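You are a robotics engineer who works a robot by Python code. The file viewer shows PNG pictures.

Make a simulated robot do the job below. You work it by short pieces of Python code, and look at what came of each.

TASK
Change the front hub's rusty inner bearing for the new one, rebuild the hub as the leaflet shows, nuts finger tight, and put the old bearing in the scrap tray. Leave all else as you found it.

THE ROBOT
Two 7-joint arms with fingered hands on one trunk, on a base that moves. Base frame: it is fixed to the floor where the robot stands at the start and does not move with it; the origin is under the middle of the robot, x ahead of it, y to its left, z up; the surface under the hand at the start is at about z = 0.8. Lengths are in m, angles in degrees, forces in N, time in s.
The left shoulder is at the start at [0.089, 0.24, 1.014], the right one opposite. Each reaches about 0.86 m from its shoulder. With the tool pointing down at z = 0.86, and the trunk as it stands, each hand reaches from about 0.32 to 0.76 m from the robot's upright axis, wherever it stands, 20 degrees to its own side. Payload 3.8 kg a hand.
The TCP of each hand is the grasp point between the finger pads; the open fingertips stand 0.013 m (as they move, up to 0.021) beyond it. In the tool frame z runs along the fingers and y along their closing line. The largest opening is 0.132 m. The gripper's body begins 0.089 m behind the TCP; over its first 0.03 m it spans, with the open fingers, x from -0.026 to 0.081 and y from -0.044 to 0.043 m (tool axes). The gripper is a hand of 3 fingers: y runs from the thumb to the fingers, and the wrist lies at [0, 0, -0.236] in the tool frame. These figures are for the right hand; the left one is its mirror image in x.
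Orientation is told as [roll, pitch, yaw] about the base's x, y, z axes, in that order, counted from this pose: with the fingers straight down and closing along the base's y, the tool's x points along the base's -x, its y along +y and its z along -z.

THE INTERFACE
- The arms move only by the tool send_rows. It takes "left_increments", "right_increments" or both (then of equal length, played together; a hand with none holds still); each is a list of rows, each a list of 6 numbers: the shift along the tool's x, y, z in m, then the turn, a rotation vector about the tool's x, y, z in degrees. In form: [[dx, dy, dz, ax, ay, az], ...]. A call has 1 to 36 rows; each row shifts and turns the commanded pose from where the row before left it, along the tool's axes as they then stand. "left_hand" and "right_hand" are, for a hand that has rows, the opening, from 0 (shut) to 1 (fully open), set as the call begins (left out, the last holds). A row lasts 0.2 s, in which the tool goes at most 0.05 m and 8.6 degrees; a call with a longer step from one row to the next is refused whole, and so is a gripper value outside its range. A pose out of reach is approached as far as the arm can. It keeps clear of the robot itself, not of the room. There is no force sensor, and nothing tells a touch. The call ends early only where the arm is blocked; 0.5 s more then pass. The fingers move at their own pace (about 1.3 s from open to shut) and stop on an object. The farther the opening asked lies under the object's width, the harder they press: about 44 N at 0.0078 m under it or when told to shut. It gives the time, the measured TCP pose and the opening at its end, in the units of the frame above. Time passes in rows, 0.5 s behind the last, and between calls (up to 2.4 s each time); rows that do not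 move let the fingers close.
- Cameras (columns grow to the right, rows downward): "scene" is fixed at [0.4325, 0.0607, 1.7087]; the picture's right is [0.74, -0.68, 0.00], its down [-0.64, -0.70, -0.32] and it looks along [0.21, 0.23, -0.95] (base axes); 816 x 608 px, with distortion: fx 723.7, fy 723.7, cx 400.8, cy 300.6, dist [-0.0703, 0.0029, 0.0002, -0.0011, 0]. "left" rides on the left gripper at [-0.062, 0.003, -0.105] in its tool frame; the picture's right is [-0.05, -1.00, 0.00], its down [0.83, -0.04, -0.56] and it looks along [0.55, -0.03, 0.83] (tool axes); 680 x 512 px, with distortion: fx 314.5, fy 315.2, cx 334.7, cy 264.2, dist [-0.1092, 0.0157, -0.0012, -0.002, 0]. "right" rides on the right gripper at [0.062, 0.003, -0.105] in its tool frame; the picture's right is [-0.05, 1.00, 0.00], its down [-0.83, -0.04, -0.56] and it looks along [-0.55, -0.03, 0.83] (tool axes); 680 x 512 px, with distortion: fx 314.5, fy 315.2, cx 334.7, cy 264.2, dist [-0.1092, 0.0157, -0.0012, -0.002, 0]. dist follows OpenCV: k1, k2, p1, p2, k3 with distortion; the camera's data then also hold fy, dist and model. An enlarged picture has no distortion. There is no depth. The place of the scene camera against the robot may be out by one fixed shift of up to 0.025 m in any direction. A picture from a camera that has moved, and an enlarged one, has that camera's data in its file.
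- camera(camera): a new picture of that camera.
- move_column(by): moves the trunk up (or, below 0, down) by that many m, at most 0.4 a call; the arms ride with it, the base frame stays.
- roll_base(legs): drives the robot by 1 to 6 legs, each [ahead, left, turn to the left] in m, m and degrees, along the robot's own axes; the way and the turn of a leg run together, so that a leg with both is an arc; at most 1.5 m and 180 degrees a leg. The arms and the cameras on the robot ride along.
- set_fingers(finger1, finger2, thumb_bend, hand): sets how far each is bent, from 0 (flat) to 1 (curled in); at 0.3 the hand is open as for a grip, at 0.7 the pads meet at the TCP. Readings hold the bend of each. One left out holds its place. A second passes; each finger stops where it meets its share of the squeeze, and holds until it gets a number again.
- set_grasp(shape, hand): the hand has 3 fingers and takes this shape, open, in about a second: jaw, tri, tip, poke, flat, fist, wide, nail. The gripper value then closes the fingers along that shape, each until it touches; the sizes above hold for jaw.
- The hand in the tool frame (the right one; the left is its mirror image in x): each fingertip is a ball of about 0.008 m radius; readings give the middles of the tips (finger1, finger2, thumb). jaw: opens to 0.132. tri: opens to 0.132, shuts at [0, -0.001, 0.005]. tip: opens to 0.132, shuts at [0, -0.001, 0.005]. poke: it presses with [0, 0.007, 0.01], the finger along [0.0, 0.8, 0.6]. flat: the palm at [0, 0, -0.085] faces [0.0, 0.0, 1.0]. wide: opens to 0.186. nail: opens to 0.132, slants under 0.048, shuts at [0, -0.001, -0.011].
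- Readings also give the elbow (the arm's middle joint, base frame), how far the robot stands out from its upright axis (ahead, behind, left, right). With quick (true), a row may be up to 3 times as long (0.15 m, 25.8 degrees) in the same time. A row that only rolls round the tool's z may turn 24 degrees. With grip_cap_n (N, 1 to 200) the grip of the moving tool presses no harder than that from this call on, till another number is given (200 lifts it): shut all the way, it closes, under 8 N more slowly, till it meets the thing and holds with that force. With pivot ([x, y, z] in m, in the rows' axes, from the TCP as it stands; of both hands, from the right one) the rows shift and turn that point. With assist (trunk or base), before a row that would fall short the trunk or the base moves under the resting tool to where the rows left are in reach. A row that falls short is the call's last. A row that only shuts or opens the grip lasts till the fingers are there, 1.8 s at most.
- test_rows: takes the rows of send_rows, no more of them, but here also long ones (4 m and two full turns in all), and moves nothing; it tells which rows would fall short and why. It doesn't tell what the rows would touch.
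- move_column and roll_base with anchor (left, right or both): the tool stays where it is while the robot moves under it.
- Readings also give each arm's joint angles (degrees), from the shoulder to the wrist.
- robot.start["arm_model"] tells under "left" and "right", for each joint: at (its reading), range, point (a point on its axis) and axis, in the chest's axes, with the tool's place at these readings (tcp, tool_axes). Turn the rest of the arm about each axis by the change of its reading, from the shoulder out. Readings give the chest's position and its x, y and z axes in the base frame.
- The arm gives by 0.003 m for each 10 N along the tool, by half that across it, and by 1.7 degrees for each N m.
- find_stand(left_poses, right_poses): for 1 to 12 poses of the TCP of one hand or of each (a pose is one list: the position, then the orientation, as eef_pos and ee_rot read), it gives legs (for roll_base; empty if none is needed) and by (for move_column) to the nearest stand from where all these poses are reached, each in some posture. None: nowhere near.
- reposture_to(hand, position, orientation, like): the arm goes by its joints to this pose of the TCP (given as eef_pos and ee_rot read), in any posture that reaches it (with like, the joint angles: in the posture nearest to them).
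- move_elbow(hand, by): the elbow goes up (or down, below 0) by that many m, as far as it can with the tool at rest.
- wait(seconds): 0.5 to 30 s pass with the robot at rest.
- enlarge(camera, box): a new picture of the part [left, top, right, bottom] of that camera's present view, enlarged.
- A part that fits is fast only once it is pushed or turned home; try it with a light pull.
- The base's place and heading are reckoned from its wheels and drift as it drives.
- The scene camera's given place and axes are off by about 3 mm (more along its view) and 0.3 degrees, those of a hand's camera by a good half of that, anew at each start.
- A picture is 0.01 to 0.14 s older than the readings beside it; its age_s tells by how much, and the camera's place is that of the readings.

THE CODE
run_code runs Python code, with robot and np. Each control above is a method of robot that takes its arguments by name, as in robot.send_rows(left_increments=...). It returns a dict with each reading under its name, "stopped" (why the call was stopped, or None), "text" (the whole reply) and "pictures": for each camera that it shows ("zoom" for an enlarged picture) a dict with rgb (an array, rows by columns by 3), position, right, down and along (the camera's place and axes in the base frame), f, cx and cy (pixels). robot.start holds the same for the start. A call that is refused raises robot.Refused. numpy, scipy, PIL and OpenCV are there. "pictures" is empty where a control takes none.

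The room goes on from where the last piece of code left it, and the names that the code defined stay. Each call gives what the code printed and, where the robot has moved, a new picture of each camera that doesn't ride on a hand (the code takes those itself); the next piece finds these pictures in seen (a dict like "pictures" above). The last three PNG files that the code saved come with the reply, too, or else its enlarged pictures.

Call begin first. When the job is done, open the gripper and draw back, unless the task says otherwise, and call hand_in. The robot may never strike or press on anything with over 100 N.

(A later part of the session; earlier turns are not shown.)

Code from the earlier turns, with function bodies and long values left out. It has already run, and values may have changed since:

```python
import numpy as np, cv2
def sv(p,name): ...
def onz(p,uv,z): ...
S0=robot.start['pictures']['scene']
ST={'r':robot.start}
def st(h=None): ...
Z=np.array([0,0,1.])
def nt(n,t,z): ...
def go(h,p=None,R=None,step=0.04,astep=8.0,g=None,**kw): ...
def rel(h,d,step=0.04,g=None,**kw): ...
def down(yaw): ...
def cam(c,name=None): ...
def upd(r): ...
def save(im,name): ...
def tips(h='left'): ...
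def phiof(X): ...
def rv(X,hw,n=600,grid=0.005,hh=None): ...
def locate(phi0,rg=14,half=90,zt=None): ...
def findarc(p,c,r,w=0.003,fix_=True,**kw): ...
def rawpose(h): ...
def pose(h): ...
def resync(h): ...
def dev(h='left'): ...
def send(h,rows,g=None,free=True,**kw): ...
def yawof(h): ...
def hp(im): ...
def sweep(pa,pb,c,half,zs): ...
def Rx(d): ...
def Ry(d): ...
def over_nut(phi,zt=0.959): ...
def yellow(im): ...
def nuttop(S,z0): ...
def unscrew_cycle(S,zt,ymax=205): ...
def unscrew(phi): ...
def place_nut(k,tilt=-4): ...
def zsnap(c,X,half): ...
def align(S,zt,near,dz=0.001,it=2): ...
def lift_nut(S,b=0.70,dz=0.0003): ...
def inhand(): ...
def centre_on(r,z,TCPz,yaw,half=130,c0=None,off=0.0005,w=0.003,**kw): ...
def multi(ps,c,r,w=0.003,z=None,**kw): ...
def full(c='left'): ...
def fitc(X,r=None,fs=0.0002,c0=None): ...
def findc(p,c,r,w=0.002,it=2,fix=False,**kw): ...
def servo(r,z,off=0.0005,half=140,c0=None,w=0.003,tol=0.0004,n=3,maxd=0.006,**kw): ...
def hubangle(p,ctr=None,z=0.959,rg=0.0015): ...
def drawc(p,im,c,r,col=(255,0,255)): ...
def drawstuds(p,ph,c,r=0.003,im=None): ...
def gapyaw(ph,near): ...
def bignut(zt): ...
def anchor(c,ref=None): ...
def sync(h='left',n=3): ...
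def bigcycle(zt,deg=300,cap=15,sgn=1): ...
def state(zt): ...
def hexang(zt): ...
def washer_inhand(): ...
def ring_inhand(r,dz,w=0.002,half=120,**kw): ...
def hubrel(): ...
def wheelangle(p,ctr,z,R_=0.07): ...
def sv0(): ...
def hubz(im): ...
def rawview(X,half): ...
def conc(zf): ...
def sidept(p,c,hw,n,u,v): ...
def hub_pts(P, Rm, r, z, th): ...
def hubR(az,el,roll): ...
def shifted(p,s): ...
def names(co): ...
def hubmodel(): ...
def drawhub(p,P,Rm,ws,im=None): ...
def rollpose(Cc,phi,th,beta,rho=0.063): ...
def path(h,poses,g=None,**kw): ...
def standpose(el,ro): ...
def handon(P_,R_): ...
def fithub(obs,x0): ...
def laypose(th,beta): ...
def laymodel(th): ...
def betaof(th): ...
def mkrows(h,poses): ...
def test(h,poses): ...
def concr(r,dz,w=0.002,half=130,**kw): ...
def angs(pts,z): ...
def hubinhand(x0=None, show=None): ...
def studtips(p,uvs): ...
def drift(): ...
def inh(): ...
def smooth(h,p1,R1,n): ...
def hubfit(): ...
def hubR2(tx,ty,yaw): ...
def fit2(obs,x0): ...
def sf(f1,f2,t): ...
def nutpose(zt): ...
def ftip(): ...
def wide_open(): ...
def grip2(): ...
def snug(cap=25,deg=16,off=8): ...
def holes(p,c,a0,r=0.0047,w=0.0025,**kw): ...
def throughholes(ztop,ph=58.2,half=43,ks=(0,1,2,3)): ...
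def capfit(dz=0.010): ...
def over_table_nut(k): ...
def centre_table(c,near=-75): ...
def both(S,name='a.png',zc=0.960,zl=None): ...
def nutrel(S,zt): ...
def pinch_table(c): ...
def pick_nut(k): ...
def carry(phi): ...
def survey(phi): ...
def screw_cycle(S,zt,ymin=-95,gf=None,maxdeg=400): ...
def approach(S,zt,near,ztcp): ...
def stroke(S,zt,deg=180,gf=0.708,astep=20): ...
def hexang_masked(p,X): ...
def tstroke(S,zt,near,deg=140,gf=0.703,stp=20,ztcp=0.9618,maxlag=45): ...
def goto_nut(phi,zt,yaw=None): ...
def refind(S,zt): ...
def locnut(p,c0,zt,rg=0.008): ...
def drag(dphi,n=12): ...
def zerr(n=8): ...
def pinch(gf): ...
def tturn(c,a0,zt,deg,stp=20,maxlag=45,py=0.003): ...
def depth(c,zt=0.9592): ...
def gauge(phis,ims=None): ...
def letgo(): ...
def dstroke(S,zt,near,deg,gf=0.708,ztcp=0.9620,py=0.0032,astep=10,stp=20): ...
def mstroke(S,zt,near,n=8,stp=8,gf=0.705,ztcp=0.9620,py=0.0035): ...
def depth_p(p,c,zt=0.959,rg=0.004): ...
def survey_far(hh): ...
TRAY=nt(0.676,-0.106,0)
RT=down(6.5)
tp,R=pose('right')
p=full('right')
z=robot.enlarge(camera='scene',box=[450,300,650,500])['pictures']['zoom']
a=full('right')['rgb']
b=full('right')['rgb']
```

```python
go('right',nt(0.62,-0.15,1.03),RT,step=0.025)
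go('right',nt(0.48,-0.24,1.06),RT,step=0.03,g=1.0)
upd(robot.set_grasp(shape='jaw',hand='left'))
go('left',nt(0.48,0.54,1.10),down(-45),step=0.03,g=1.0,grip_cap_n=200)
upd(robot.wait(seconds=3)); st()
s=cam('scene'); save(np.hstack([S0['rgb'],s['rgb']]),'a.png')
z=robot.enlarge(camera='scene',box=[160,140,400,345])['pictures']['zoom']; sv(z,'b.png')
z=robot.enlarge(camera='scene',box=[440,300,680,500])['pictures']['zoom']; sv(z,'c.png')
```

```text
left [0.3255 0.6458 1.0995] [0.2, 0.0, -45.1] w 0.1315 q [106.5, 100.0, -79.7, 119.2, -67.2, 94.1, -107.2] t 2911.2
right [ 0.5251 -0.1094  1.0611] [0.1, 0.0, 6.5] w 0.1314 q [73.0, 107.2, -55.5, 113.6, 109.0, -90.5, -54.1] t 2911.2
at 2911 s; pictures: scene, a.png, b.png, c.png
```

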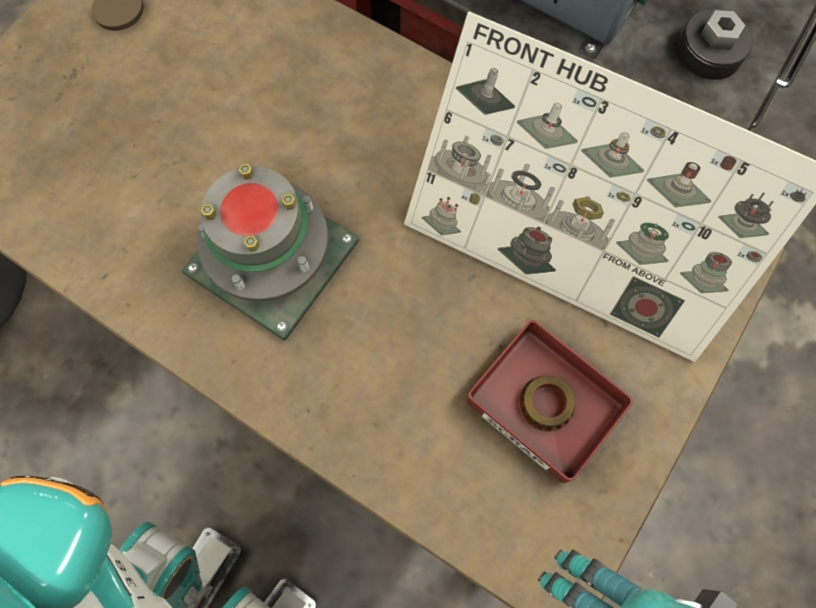

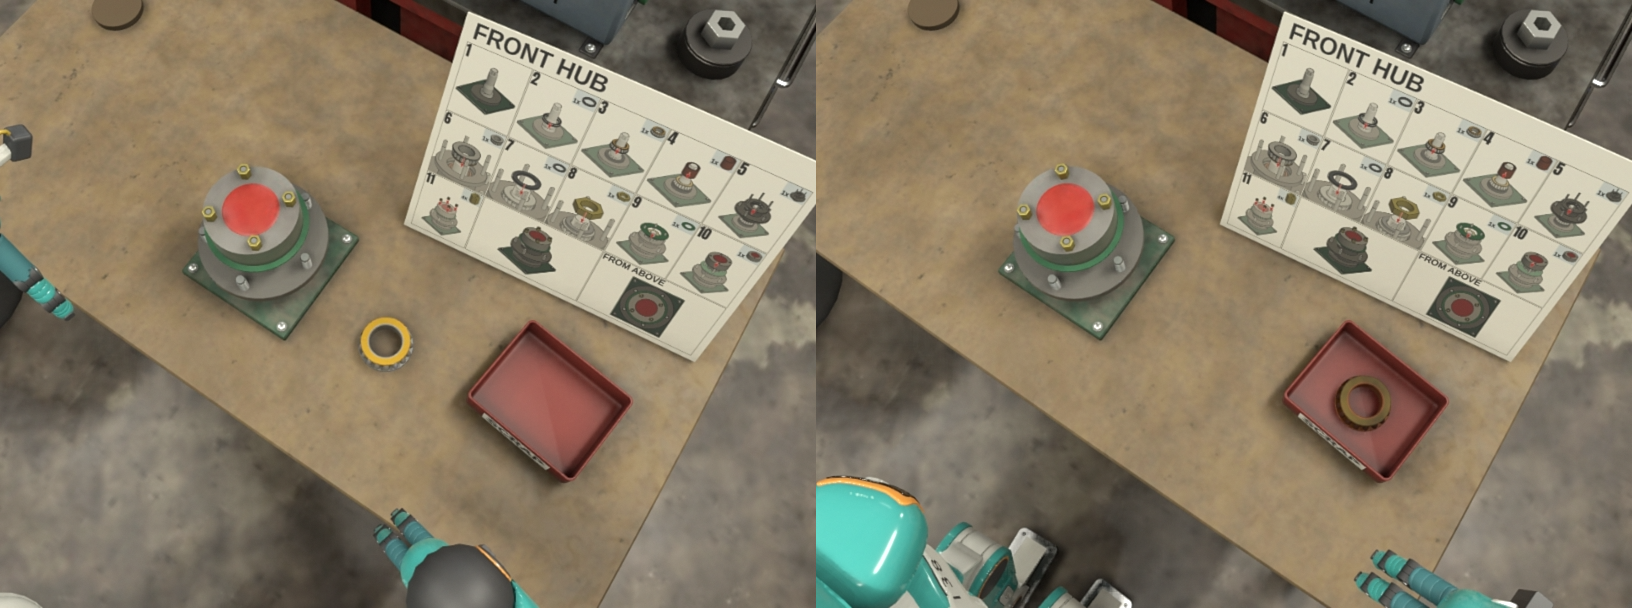

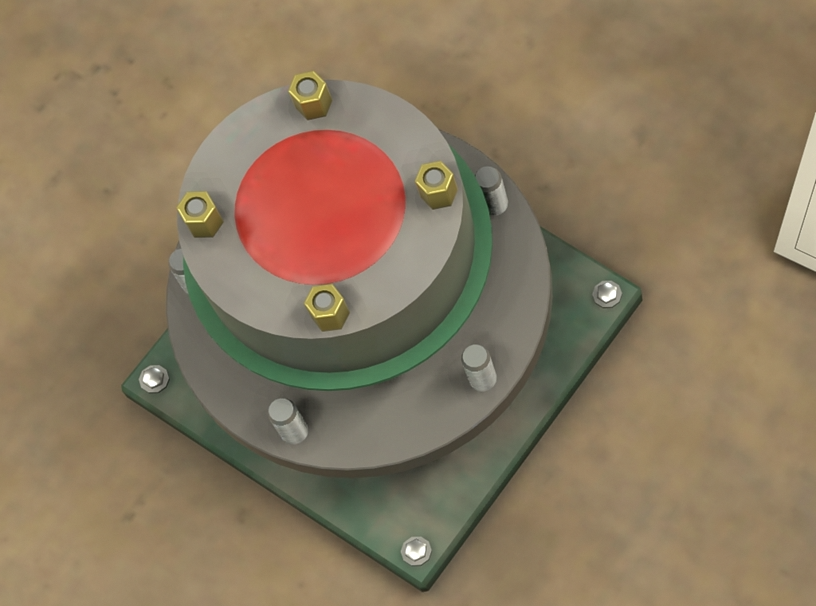

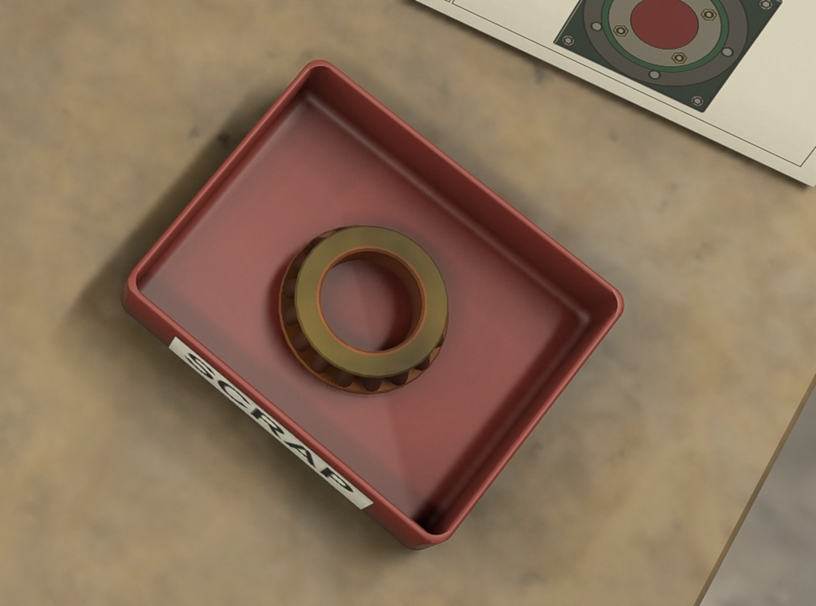

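Request:
hand_in()

```text
Handed in.
```

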